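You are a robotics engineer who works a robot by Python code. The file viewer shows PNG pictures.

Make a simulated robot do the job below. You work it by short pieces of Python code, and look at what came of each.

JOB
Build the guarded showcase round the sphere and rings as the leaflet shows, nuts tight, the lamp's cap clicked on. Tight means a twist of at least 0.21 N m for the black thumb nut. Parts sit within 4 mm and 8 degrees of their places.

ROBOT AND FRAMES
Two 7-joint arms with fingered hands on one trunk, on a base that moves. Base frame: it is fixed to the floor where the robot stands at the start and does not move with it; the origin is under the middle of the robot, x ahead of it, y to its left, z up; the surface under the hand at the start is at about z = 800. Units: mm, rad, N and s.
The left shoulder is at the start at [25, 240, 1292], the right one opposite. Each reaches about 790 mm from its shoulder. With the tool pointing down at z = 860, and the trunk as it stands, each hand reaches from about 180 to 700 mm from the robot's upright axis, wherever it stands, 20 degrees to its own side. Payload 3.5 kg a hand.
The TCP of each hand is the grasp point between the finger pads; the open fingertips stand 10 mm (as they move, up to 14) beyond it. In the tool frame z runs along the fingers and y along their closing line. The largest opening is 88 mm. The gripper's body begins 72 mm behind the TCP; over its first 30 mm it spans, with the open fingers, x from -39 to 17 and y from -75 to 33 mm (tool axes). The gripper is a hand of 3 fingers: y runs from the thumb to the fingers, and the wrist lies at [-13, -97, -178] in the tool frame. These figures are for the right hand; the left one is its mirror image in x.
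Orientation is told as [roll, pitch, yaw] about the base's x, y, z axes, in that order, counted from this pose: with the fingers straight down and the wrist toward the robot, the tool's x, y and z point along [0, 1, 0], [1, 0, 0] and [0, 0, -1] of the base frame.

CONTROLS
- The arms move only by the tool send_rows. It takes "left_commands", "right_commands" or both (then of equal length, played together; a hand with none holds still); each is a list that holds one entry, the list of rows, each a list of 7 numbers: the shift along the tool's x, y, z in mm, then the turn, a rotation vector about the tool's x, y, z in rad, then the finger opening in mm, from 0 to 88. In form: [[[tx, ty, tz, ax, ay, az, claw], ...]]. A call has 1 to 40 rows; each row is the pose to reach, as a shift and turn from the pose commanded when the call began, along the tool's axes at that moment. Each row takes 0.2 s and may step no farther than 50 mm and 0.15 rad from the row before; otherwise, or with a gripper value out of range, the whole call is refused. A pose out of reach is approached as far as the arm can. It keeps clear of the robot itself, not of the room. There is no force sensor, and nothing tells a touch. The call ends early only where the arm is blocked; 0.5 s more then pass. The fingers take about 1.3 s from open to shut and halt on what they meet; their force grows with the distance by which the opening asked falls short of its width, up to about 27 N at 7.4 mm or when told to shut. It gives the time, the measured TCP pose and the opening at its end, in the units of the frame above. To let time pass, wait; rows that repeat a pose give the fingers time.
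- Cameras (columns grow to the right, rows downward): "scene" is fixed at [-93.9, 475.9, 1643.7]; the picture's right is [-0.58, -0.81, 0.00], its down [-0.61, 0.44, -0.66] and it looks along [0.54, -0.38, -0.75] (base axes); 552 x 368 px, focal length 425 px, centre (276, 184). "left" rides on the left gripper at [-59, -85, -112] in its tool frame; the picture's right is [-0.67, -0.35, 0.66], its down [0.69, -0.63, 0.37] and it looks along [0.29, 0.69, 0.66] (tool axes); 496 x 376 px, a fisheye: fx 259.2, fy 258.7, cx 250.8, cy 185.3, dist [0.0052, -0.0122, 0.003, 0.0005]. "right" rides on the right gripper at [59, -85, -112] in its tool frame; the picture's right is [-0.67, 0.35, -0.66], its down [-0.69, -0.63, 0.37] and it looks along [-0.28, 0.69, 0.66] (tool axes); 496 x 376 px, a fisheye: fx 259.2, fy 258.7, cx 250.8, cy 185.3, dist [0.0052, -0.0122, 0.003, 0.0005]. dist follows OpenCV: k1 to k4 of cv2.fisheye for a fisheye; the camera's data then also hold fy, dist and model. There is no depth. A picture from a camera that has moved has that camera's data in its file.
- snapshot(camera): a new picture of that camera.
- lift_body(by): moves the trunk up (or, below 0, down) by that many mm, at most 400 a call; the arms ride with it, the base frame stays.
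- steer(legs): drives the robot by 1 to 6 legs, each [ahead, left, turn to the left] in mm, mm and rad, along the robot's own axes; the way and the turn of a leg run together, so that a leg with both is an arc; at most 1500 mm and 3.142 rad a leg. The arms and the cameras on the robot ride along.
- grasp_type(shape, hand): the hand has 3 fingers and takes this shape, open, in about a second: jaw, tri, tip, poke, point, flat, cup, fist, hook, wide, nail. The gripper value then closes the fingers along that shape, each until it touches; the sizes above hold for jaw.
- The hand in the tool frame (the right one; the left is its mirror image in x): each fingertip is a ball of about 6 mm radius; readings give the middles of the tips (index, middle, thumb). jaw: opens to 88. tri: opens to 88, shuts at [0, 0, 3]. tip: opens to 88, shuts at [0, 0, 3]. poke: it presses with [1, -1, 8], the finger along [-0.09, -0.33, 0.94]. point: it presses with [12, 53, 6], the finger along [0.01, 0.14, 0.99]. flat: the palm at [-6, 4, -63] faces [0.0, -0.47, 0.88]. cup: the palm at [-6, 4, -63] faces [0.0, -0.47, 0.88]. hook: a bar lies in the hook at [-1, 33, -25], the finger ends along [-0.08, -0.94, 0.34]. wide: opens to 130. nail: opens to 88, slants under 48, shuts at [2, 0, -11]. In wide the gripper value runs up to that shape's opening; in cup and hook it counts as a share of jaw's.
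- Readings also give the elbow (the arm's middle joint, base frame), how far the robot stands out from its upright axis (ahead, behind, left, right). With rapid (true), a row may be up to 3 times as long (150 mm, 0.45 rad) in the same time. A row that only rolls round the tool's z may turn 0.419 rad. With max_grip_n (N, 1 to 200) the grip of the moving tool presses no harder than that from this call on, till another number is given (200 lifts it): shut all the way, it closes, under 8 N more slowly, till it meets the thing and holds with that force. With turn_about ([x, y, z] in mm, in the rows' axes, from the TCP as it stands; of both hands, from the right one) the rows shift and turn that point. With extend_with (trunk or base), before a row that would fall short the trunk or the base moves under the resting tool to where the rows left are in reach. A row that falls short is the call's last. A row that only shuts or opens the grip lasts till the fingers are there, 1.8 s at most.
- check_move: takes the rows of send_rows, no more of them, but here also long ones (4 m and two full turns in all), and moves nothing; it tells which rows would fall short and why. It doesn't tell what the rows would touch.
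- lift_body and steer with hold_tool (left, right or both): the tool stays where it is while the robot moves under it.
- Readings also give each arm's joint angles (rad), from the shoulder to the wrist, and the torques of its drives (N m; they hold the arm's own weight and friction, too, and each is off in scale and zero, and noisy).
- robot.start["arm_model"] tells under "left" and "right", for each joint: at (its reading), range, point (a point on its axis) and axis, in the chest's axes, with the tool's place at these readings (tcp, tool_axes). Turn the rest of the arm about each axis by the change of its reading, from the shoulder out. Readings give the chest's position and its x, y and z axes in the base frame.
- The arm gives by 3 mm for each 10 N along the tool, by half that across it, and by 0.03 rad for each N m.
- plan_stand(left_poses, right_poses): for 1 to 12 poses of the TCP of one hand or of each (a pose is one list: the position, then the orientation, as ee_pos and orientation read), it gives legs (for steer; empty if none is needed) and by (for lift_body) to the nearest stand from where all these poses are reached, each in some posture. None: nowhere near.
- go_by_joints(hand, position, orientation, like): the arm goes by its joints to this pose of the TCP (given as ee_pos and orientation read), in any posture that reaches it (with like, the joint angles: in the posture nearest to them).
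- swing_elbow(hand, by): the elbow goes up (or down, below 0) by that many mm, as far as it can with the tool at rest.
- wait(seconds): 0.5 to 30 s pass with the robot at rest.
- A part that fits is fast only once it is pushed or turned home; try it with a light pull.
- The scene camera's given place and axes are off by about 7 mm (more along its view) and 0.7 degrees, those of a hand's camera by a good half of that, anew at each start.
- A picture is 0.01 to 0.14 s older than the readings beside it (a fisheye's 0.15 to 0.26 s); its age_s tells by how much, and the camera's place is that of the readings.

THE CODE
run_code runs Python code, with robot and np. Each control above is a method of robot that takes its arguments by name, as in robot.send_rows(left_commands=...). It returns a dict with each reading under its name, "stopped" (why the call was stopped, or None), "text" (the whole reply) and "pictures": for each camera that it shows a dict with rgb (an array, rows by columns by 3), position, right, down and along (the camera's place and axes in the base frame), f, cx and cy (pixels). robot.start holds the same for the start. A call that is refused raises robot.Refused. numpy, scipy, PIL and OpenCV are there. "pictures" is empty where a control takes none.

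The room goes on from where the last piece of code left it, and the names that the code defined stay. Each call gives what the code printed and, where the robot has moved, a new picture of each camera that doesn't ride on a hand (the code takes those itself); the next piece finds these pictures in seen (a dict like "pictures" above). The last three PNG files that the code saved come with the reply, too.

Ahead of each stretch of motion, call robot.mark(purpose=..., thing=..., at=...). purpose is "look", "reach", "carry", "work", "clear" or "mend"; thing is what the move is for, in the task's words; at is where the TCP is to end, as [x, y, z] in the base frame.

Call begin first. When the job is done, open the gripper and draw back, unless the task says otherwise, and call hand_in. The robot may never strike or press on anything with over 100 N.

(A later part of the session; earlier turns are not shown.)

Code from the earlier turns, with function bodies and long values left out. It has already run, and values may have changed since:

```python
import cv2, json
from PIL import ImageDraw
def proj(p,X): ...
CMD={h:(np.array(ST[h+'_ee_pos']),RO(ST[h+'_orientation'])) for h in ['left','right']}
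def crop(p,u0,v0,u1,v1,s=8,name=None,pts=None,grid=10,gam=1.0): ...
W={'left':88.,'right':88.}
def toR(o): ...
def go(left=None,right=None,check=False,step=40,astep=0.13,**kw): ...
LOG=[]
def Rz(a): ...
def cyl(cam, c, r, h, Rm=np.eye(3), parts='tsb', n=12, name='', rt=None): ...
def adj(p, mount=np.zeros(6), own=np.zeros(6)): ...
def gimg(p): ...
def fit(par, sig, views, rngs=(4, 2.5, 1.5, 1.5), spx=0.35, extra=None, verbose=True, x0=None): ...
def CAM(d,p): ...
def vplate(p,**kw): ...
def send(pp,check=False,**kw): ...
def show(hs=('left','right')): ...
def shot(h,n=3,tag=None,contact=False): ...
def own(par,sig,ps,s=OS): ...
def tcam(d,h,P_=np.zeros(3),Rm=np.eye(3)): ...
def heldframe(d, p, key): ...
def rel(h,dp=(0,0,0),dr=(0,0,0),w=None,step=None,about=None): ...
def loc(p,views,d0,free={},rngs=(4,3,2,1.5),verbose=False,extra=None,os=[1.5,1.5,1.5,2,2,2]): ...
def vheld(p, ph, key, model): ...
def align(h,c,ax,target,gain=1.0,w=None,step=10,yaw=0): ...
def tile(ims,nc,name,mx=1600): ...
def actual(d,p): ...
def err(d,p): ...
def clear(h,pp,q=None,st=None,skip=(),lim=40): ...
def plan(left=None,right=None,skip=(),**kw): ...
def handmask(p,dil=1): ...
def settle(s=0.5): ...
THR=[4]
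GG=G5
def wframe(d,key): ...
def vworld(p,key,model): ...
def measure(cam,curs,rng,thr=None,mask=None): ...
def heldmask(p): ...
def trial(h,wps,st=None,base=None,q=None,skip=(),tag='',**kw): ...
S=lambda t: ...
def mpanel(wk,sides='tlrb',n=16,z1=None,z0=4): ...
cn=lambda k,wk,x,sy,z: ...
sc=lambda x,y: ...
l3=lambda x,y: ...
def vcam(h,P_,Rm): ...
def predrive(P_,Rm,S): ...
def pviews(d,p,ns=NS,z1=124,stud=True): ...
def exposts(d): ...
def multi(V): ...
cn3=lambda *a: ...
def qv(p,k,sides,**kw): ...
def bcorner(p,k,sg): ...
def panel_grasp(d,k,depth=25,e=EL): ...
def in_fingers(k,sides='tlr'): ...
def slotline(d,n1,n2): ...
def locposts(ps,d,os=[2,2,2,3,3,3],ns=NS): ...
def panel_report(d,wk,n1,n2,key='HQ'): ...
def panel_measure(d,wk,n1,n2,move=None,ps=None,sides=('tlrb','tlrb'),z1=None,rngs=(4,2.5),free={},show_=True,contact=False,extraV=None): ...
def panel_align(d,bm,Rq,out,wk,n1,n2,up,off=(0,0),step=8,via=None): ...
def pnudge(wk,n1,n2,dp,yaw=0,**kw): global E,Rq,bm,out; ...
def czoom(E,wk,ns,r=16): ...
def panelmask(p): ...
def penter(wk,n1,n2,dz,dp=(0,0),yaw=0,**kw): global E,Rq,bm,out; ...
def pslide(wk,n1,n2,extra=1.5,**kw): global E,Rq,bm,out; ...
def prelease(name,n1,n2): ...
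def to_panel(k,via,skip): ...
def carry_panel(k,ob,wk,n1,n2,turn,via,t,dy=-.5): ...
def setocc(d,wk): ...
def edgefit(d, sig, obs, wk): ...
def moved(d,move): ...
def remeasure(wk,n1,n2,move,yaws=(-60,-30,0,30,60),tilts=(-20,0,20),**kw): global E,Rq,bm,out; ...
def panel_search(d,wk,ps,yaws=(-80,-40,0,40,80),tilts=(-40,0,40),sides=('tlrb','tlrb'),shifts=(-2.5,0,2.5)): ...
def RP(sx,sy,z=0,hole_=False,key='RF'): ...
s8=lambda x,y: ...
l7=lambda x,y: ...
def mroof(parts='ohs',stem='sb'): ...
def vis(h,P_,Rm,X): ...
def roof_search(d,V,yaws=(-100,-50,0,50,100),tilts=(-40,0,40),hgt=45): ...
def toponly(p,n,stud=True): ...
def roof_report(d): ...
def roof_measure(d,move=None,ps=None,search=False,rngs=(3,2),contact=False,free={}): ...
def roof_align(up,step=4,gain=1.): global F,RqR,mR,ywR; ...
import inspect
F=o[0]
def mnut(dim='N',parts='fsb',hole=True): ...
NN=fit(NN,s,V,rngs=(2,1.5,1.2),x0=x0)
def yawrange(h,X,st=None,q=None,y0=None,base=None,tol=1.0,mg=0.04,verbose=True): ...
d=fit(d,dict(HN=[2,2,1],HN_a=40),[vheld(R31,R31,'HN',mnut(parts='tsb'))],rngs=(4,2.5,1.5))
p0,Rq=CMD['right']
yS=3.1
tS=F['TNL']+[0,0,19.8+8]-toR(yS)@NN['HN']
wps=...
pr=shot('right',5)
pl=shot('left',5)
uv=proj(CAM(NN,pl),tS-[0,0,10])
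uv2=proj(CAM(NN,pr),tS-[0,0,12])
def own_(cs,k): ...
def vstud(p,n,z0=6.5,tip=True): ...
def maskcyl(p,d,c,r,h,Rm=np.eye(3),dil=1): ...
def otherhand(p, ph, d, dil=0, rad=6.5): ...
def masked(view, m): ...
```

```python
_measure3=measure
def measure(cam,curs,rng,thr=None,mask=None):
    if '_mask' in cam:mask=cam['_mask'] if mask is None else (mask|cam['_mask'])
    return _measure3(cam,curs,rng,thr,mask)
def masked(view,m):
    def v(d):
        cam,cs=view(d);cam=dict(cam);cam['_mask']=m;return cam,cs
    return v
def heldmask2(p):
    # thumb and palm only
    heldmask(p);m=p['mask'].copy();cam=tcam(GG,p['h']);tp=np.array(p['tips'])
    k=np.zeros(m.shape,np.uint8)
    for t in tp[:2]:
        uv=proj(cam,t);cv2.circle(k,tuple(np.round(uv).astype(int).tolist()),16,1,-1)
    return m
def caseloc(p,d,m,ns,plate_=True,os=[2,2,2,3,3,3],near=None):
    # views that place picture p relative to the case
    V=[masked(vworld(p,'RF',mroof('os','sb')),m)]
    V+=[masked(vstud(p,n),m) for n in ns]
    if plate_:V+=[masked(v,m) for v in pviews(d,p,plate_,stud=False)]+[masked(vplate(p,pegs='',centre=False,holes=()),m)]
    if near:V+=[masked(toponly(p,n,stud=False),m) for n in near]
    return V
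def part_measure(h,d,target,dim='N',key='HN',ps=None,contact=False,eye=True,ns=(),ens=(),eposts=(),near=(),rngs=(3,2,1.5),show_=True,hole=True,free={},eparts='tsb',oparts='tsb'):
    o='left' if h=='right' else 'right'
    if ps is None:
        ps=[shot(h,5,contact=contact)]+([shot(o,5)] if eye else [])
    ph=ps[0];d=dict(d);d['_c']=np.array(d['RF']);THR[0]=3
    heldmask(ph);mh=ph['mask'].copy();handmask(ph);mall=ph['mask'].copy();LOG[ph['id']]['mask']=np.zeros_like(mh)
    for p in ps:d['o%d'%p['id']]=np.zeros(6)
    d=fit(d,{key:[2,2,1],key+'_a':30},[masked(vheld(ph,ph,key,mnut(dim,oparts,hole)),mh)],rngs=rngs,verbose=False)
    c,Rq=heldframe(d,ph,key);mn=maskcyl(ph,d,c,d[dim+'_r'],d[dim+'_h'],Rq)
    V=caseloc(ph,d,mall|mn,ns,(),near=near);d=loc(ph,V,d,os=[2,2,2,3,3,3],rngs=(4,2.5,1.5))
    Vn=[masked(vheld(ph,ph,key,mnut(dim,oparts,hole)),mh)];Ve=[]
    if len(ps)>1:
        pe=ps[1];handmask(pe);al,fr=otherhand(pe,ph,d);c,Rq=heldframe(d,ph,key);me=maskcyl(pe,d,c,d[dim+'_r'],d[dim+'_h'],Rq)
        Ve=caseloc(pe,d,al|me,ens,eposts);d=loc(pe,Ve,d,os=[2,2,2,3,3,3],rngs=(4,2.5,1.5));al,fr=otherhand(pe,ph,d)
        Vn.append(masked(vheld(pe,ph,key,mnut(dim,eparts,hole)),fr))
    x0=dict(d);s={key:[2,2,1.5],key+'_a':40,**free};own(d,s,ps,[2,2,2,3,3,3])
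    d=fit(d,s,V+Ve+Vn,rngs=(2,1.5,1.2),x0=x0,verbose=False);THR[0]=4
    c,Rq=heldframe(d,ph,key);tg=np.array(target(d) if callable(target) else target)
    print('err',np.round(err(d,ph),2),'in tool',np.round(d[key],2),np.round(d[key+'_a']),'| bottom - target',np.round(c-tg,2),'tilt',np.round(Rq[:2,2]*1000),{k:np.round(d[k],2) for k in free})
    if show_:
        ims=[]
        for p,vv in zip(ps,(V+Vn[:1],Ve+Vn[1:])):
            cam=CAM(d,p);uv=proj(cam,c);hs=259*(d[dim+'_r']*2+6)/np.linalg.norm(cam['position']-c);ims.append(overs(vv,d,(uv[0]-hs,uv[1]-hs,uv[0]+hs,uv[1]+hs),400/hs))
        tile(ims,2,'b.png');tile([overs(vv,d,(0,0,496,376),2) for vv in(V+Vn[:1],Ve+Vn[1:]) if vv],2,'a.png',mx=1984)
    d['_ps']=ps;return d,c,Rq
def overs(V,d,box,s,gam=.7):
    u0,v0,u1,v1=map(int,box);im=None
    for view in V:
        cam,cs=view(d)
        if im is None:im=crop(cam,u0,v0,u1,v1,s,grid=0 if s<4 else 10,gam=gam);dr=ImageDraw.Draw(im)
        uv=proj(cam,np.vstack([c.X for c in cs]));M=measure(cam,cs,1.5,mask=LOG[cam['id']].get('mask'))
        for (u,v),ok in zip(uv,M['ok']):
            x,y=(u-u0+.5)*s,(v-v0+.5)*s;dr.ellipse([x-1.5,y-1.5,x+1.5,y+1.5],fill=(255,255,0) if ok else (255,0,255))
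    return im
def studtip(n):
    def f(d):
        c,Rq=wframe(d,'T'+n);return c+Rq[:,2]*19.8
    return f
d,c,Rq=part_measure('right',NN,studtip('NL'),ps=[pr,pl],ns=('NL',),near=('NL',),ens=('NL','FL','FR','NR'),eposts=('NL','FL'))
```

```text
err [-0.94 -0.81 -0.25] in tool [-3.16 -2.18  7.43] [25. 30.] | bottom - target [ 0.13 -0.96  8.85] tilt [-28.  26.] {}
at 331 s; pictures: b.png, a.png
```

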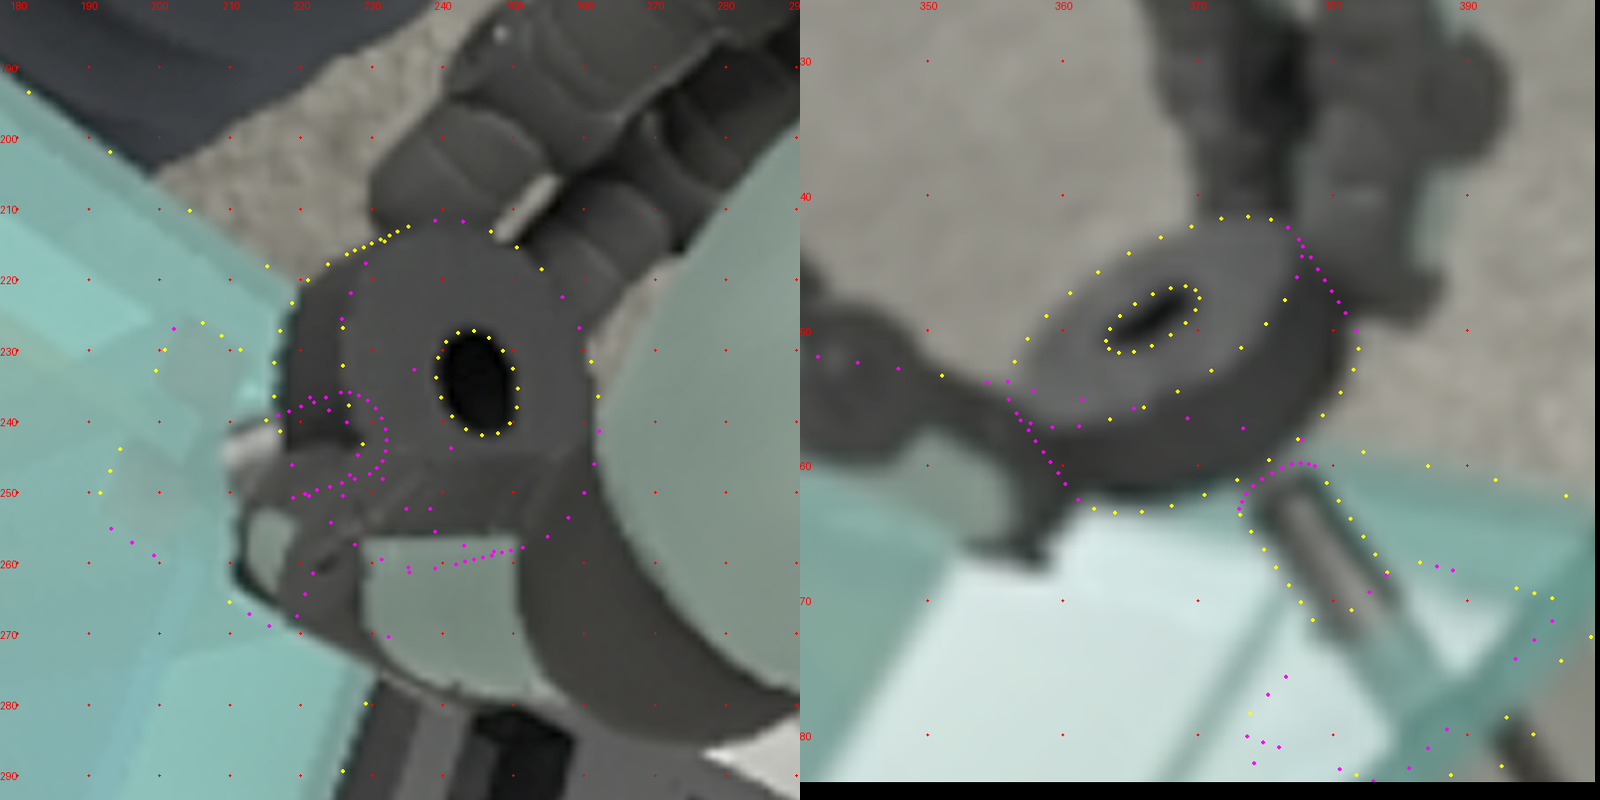

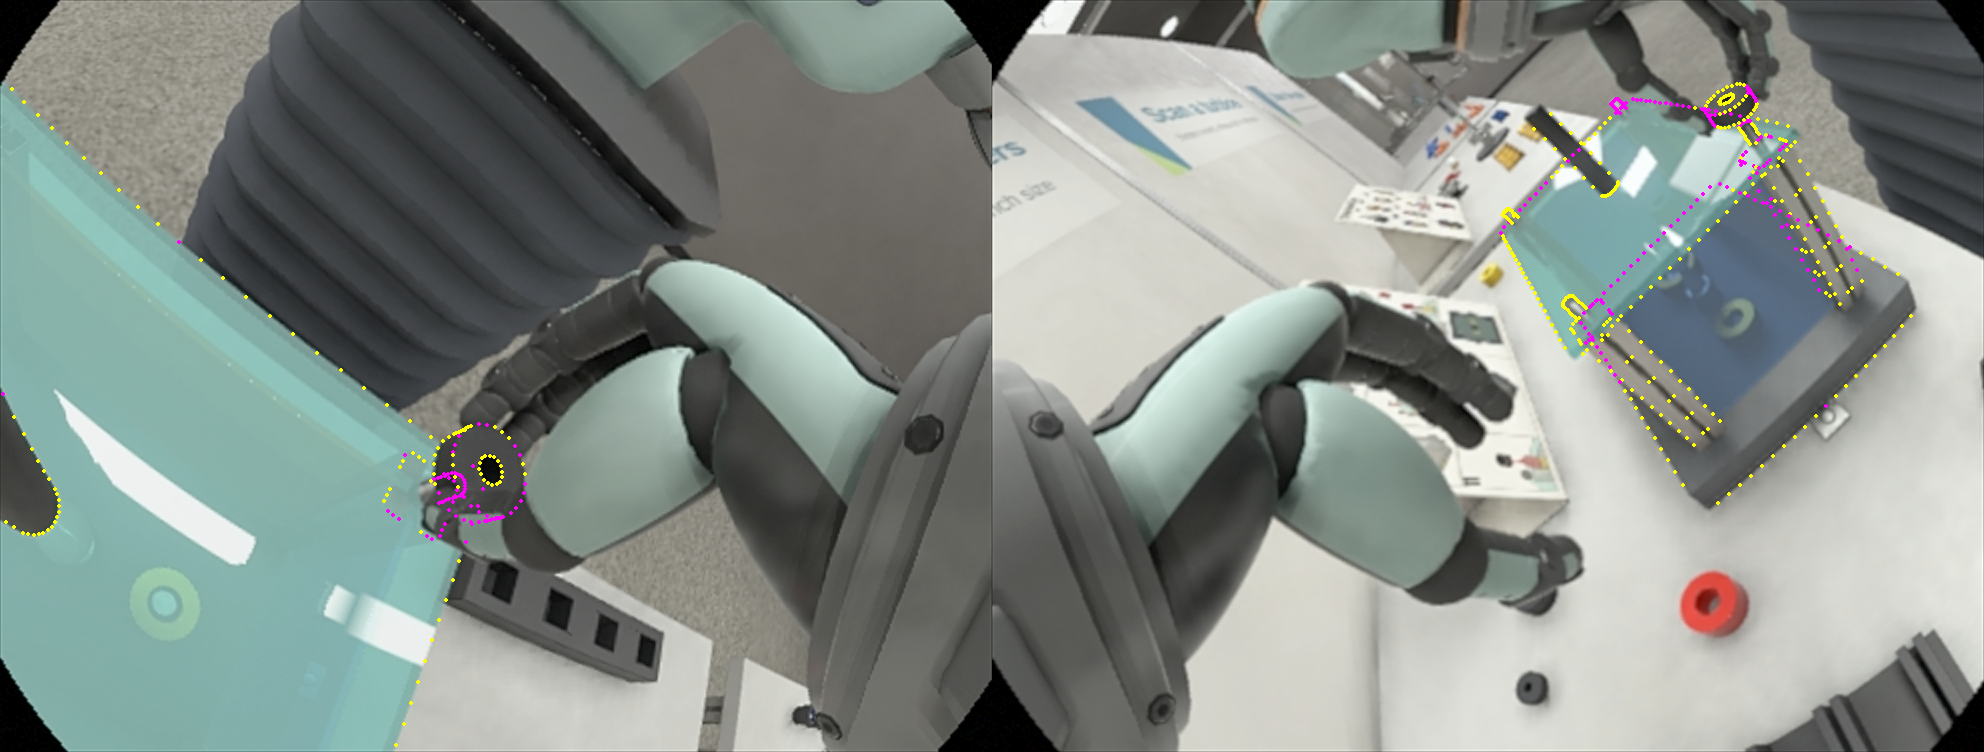

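```python
tg=studtip('NL')(d)
go(right=[align('right',c,Rq[:,2],tg+[0,0,2.2],gain=0.7,step=5)]);settle()
d,c,Rq=part_measure('right',d,studtip('NL'),ns=('NL',),near=('NL',),ens=('NL','FL','FR','NR'),eposts=('NL','FL'))
```

```text
t 332.2
right cmd [338.59  41.88 988.1 ] [-0.02 -0.02  3.1 ] read-cmd [-1.09  0.62 -0.5 ] [ 3.  1. -1.] fk-cmd [-1.01  1.05  2.96] w 21.7 
   elb [335.5, -221.4, 1183.8] q [1.222, 0.133, -1.183, 1.211, 2.494, -2.058, -1.084] tau [11.64, 2.42, 4.8, 1.73, 0.21, 0.22, -0.01]
err [-0.59 -0.62 -0.71] in tool [-3.2  -2.2   7.37] [31. 28.] | bottom - target [0.37 0.23 1.8 ] tilt [-12.   4.] {}
at 333 s; pictures: scene, b.png, a.png
```

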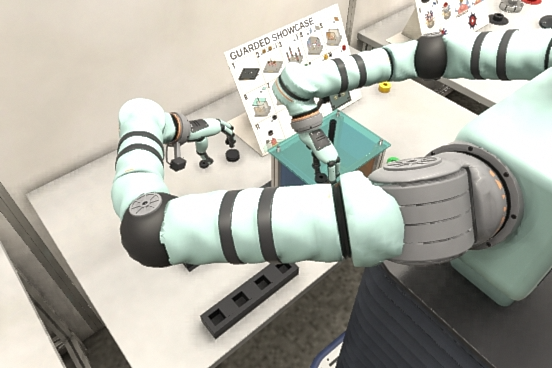

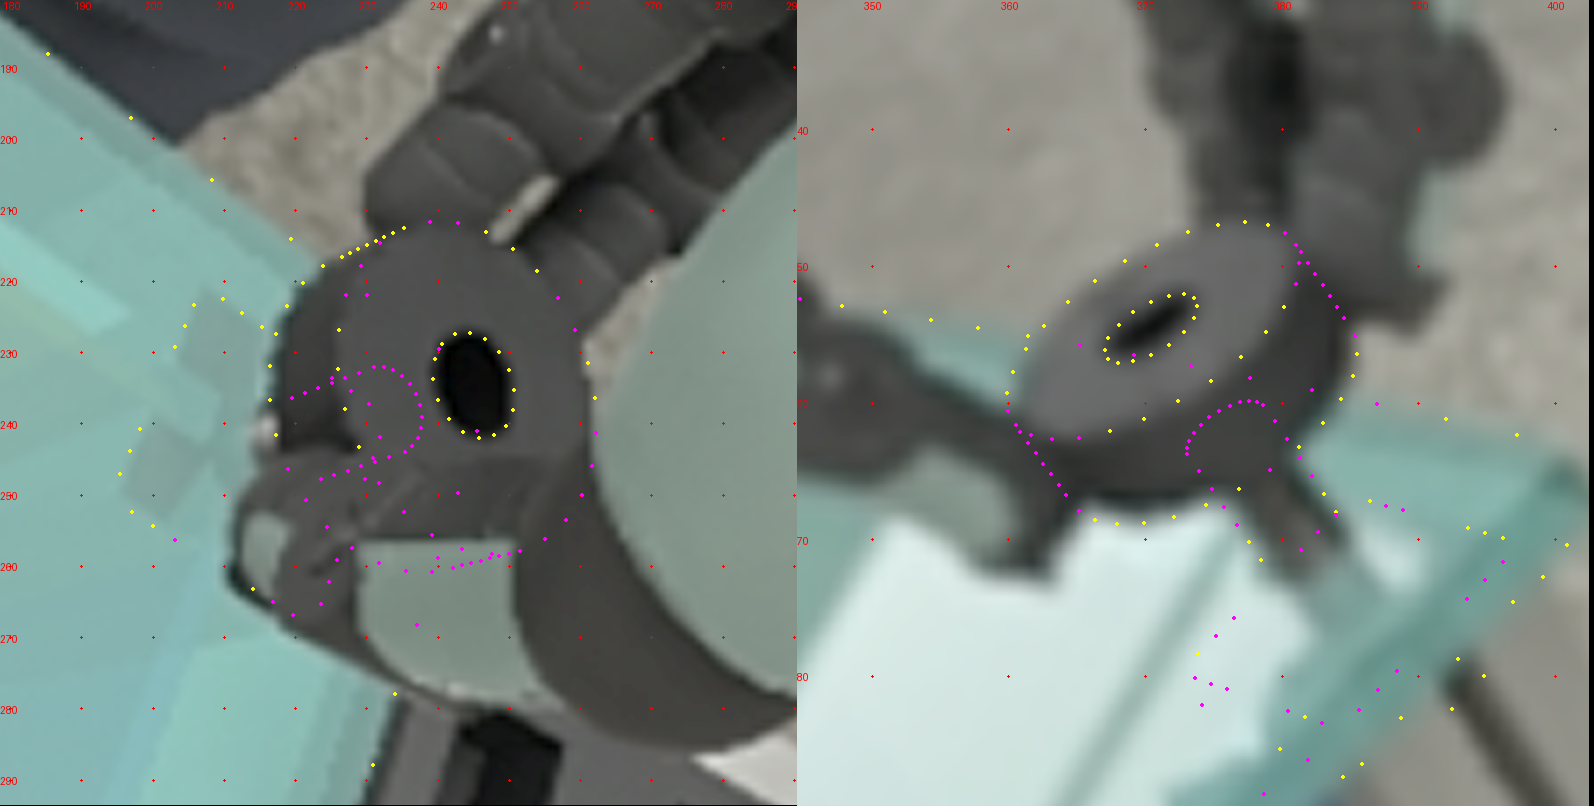

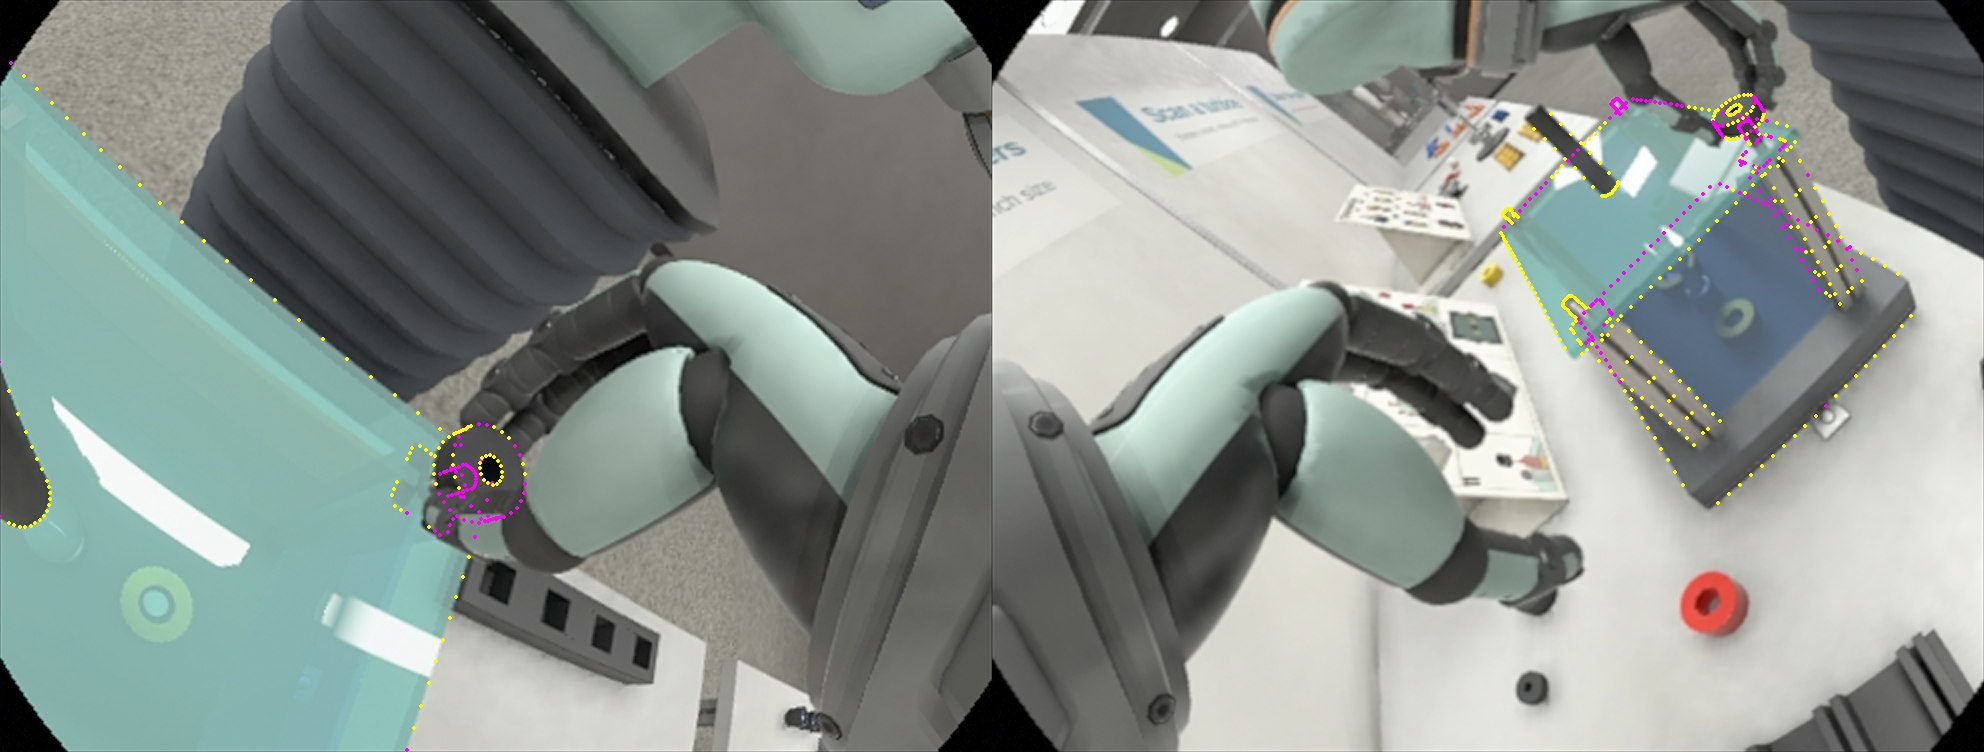

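```python
go(right=[rel('right',(-0.3,-0.2,-6),step=3)]);settle();show(['right'])
NM=dict(ns=('NL',),near=('NL',),ens=('NL','FL','FR','NR'),eposts=('NL','FL'))
d,c,Rq=part_measure('right',d,studtip('NL'),**NM)
```

```text
t 333.7
right cmd [338.29  41.68 982.1 ] [-0.02 -0.02  3.1 ] read-cmd [-0.39  0.02 -0.5 ] [ 3.  1. -1.] fk-cmd [-0.27  0.35  2.44] w 21.7 
   elb [334.0, -223.3, 1180.3] q [1.21, 0.129, -1.185, 1.201, 2.478, -2.054, -1.096] tau [11.6, 1.62, 4.9, 2.04, 0.28, 0.18, 0.09]
t 334.2
right cmd [338.29  41.68 982.1 ] [-0.02 -0.02  3.1 ] read-cmd [-0.49  0.22 -0.4 ] [ 3.  1. -1.] fk-cmd [-0.72  0.59  2.65] w 21.7 
   elb [334.0, -223.3, 1180.3] q [1.21, 0.129, -1.185, 1.203, 2.478, -2.054, -1.096] tau [12.08, 1.81, 4.9, 2.04, 0.3, 0.15, 0.09]
err [-0.33 -0.88 -0.5 ] in tool [-3.21 -2.2   7.43] [29. 23.] | bottom - target [ 0.32 -0.21 -4.05] tilt [-11.  -1.] {}
at 334 s; pictures: scene, b.png, a.png
```

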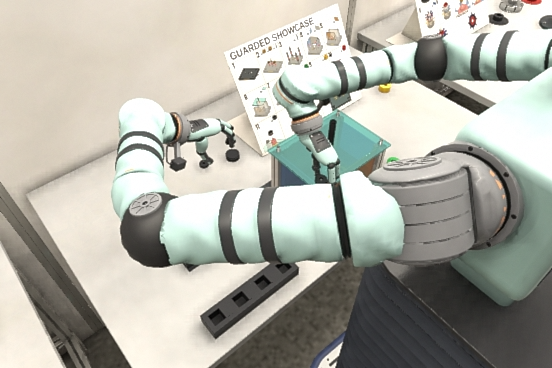

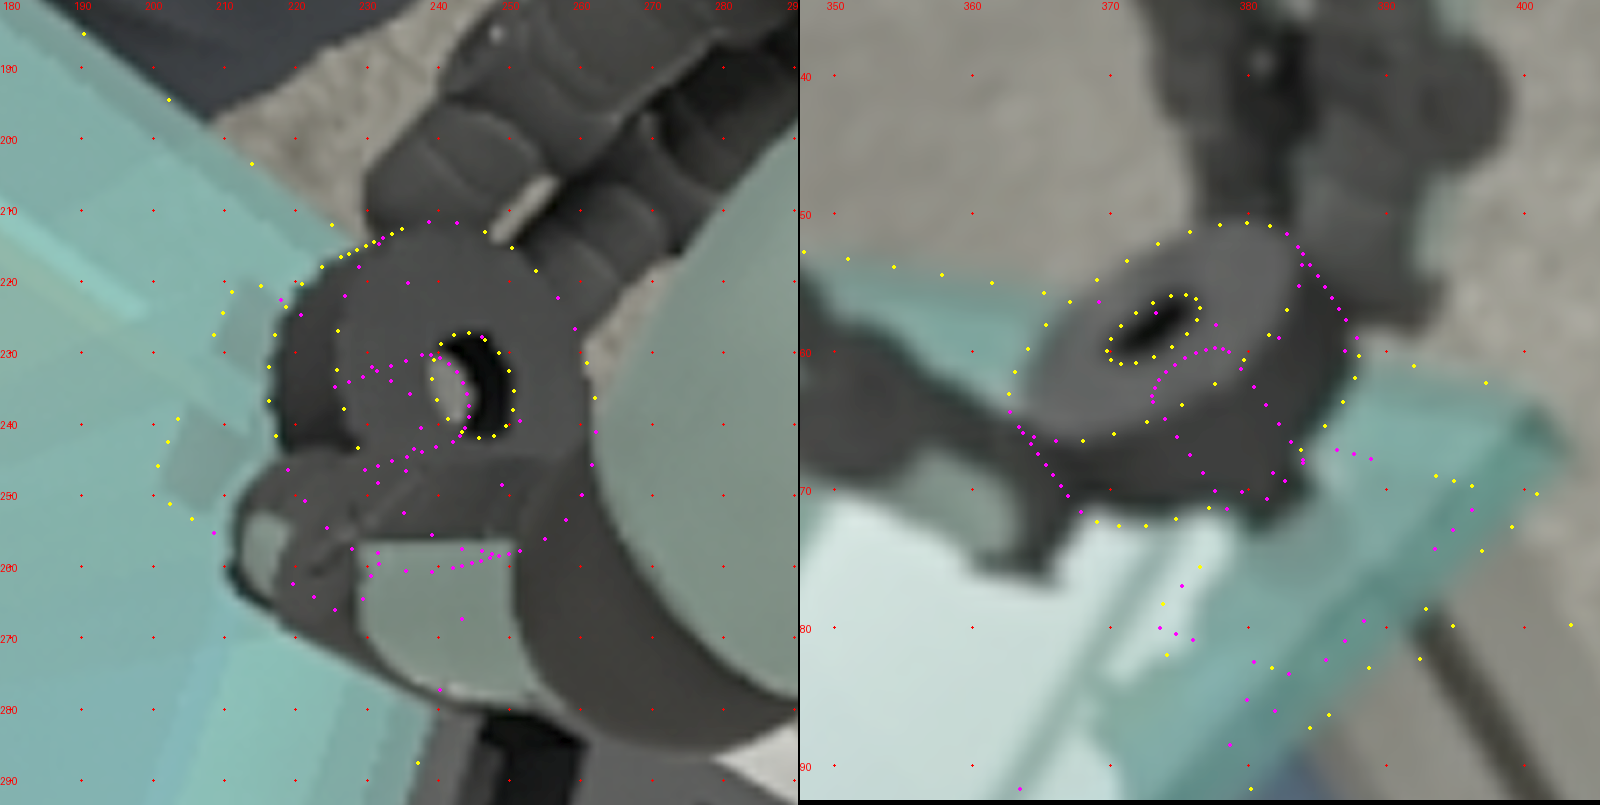

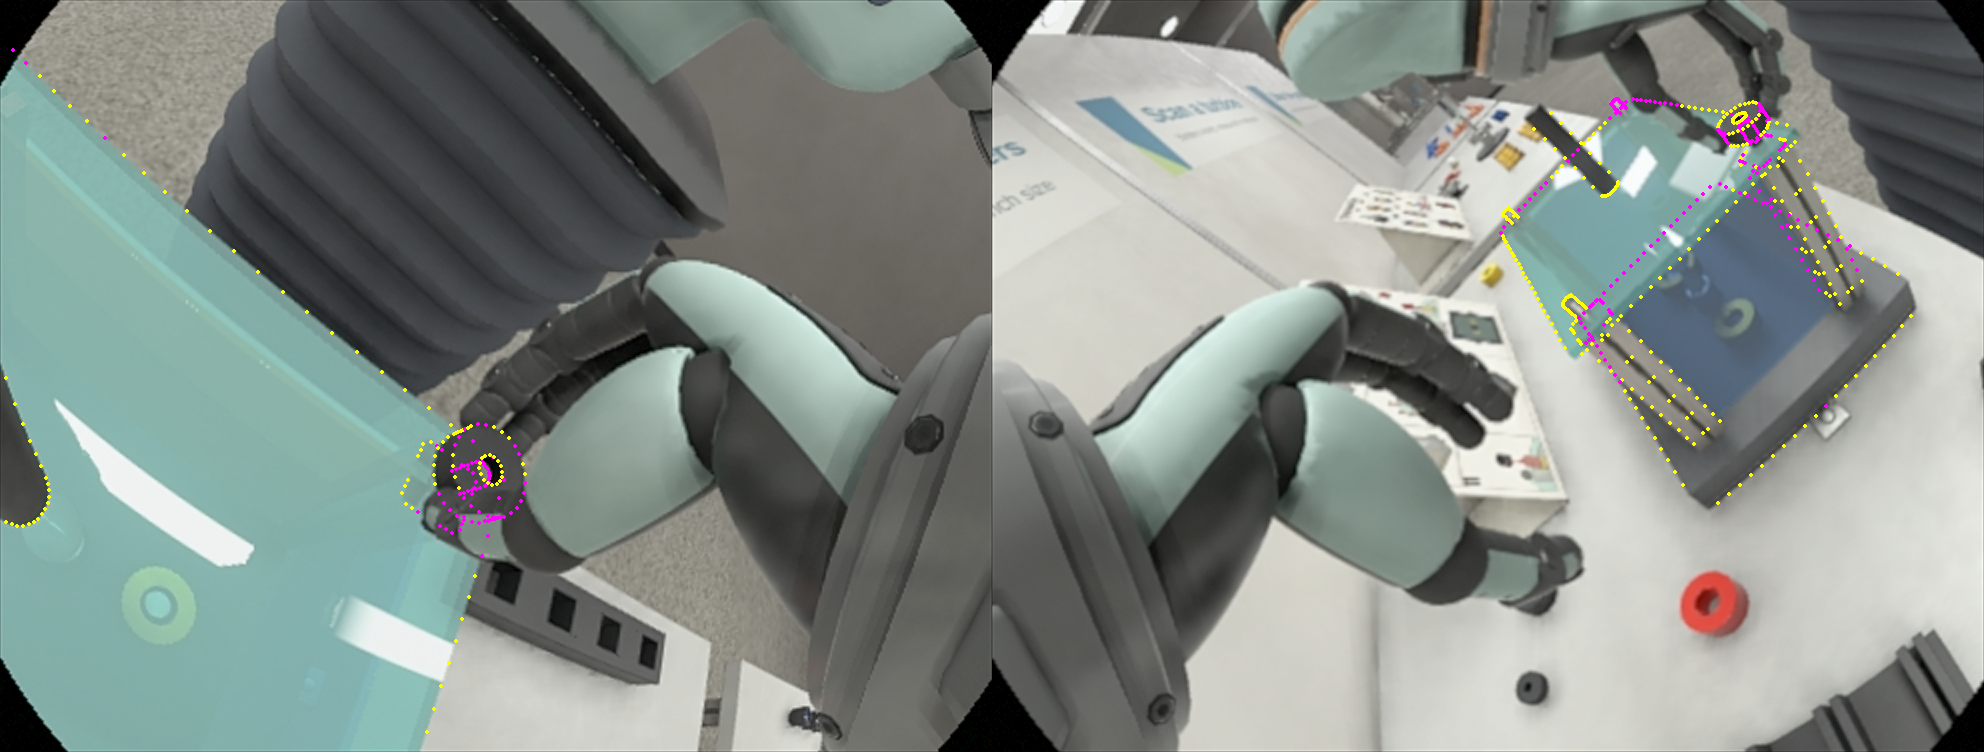

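```python
go(right=[rel('right',(-0.1,0.1,-6),step=3)]);settle();show(['right'])
d,c,Rq=part_measure('right',d,studtip('NL'),contact=True,**NM)
```

```text
t 335.2
right cmd [338.19  41.78 976.1 ] [-0.02 -0.02  3.1 ] read-cmd [-0.29 -0.58  3.6 ] [ 5.  1. -1.] fk-cmd [-1.43  0.05  4.72] w 22.1 
   elb [332.9, -221.5, 1181.3] q [1.204, 0.122, -1.185, 1.19, 2.471, -2.053, -1.105] tau [10.83, 1.24, 3.5, 1.2, -0.16, -0.04, 0.02]
t 335.7
right cmd [338.19  41.78 976.1 ] [-0.02 -0.02  3.1 ] read-cmd [-0.19 -0.48  3.7 ] [ 5.  1. -1.] fk-cmd [-1.46 -0.02  4.57] w 22.2 
   elb [332.9, -221.5, 1181.3] q [1.204, 0.122, -1.185, 1.19, 2.471, -2.054, -1.105] tau [10.56, 1.74, 3.42, 1.29, -0.16, 0.03, -0.02]
err [-0.44 -0.77  2.65] in tool [-3.17 -2.21  6.17] [31. 19.] | bottom - target [ 0.15 -0.06 -5.64] tilt [-14.  -7.] {}
at 336 s; pictures: scene, b.png, a.png
```

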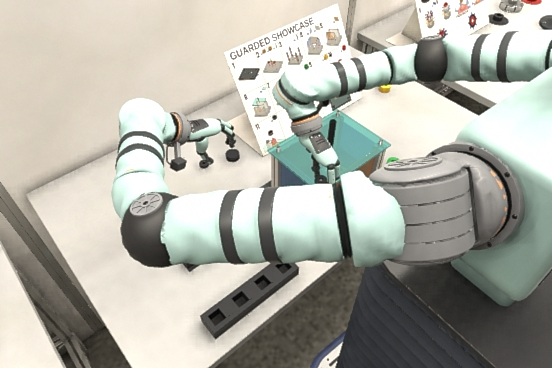

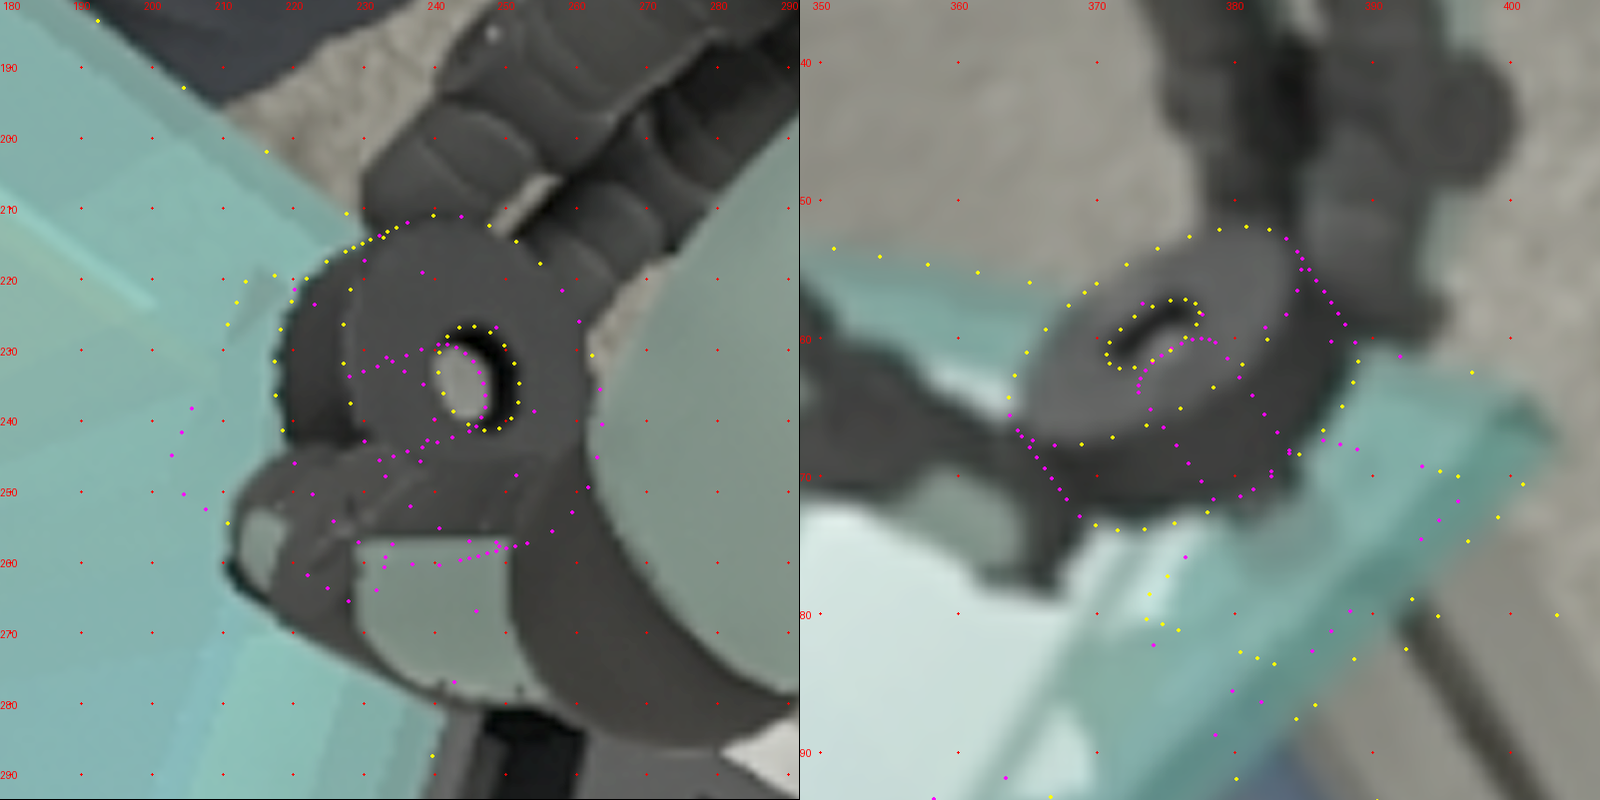

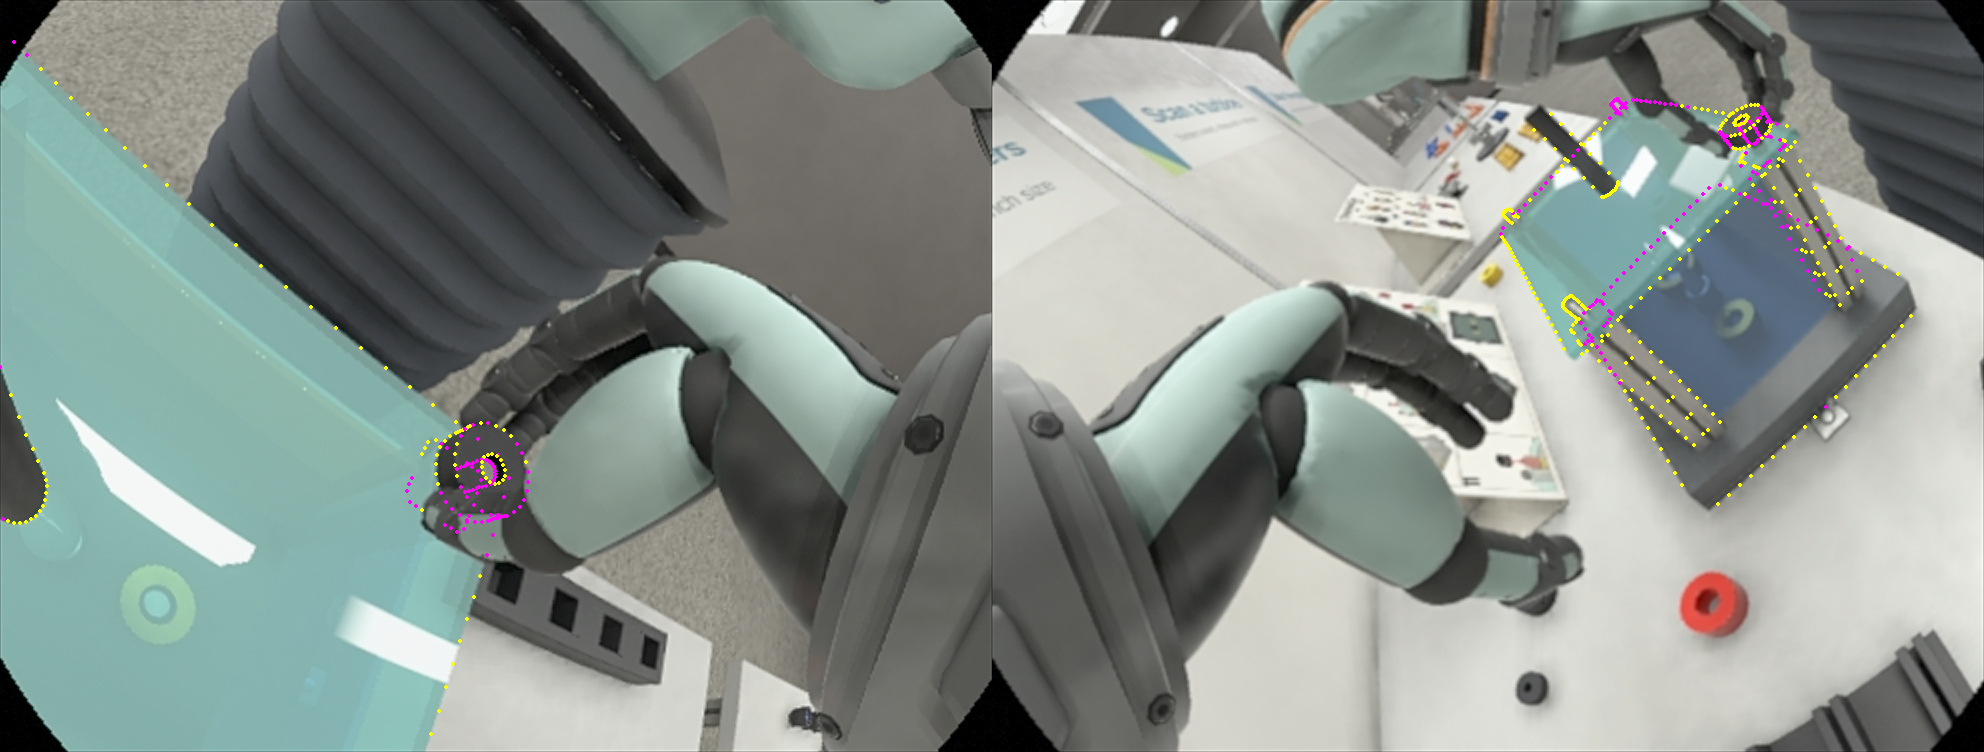

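```python
def twistrows(h,A,ang,dz,base=None,w=None,astep=0.14,dxy=(0,0),dz0=0):
    p,Rm=base or CMD[h];n=int(np.ceil(abs(ang)/astep))+1;v=np.ones(n);v[0]=v[-1]=.5;s=np.cumsum(v)/v.sum();A=np.r_[A[:2],0];o=[]
    for k,a in enumerate(s):
        Q=Rz(ang*a);ww=W[h] if w is None else (w(a) if callable(w) else w)
        o.append((A+Q@(p-A)+[dxy[0]*a,dxy[1]*a,dz*a+dz0*min(1,(k+1)/2)],Q@Rm,float(ww)))
    return o
AX=CMD['right'][0]+CMD['right'][1]@d['HN'];print(AX)
rows=twistrows('right',AX,-1.57,-0.6,dz0=1.6)
print(send({'right':rows},True).split('\n')[0]);clear('right',rows)
robot.mark(purpose='work',thing='black thumb nut',at=list(map(float,rows[-1][0])))
send({'right':rows});settle();show(['right'])
d,c,Rq=part_measure('right',d,studtip('NL'),contact=True,**NM)
```

```text
[340.41  44.97 969.94]
every row is in reach
  right elbow z min 1125 end [ 303.68 -336.87 1125.46] q [ 0.9   0.43 -1.13  1.89  1.32 -1.24  0.33] | clear {'stem': (26, 'cam', 1), 'postNL': (38, 'thumbroot', 4)}
t 339.0
right cmd [337.22  47.18 977.1 ] [-0.02 -0.02  1.53] read-cmd [-0.32  0.52  1.5 ] [-0.  5.  5.] fk-cmd [-2.64 -0.6   3.79] w 21.1 
   elb [307.6, -336.4, 1128.4] q [0.922, 0.44, -1.14, 1.894, 1.337, -1.234, 0.333] tau [8.94, 2.18, 4.25, 2.0, -0.19, 0.06, 0.07]
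err [-0.5   0.06  1.85] in tool [-3.07 -2.7   6.1 ] [40. 30.] | bottom - target [-0.07  0.24 -5.43] tilt [20. 21.] {}
at 339 s; pictures: scene, b.png, a.png
```

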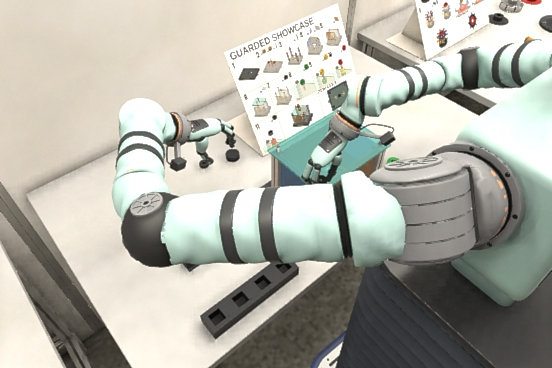

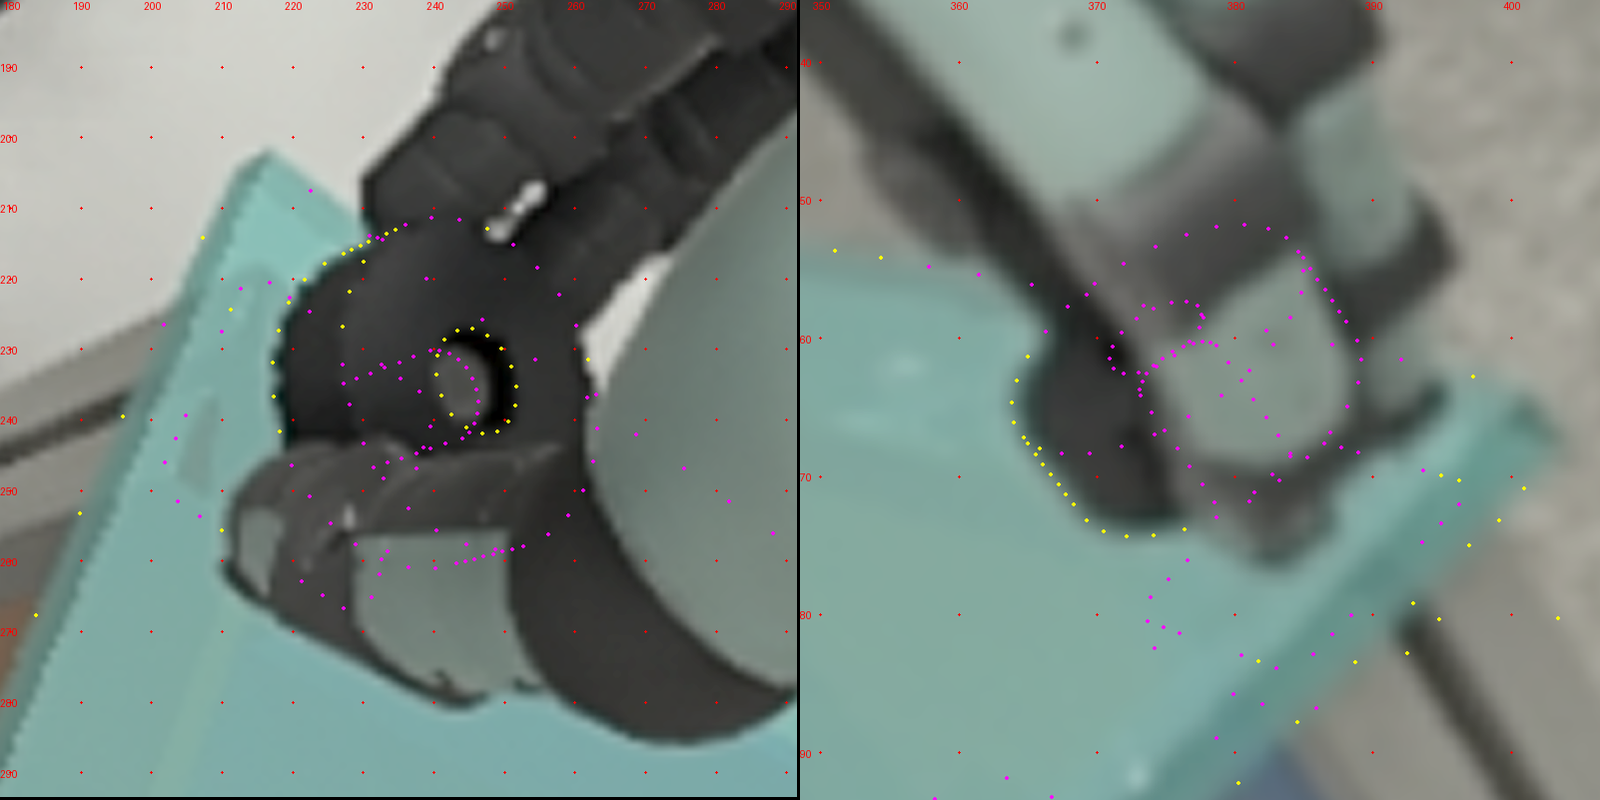

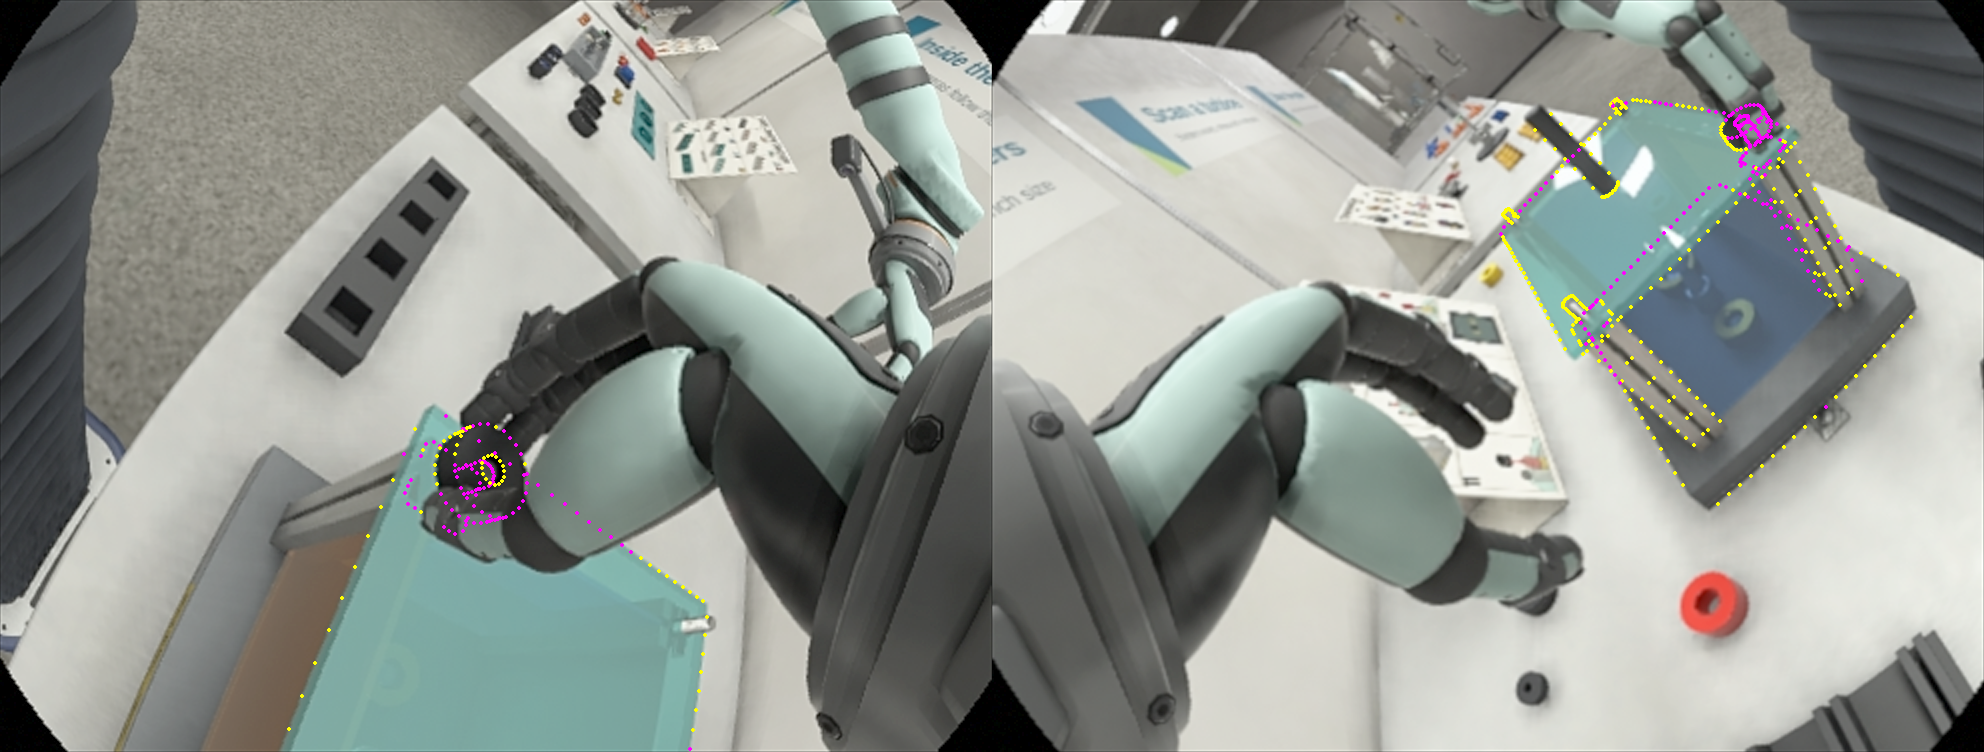

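```python
PH=[d['_ps']]
rows=twistrows('right',AX,-1.75,-0.6)
print(send({'right':rows},True).split('\n')[0]);clear('right',rows)
send({'right':rows});settle();show(['right'])
d,c,Rq=part_measure('right',d,studtip('NL'),contact=True,**NM)
```

```text
every row is in reach
  right elbow z min 1028 end [ 160.12 -184.98 1027.55] q [ 0.43 -0.21 -0.96  1.76  0.56 -2.57  2.18] | clear {'postNL': (37, 'thumbroot', 4)}
t 343.5
right cmd [343.16  47.71 976.5 ] [-0.02 -0.02 -0.22] read-cmd [-0.56 -1.01  1.  ] [-3. -4. -0.] fk-cmd [-2.36  0.54  2.91] w 21.8 
   elb [288.4, -219.6, 1111.5] q [0.946, 0.038, -1.274, 1.782, 1.485, -2.808, 3.037] tau [7.46, -0.58, 3.53, 1.71, -0.08, -0.09, 0.08]
err [ 0.76 -0.76  0.62] in tool [-3.57 -2.74  4.71] [40. 37.] | bottom - target [ 0.74 -0.36 -5.87] tilt [  8. -23.] {}
at 344 s; pictures: scene, b.png, a.png
```

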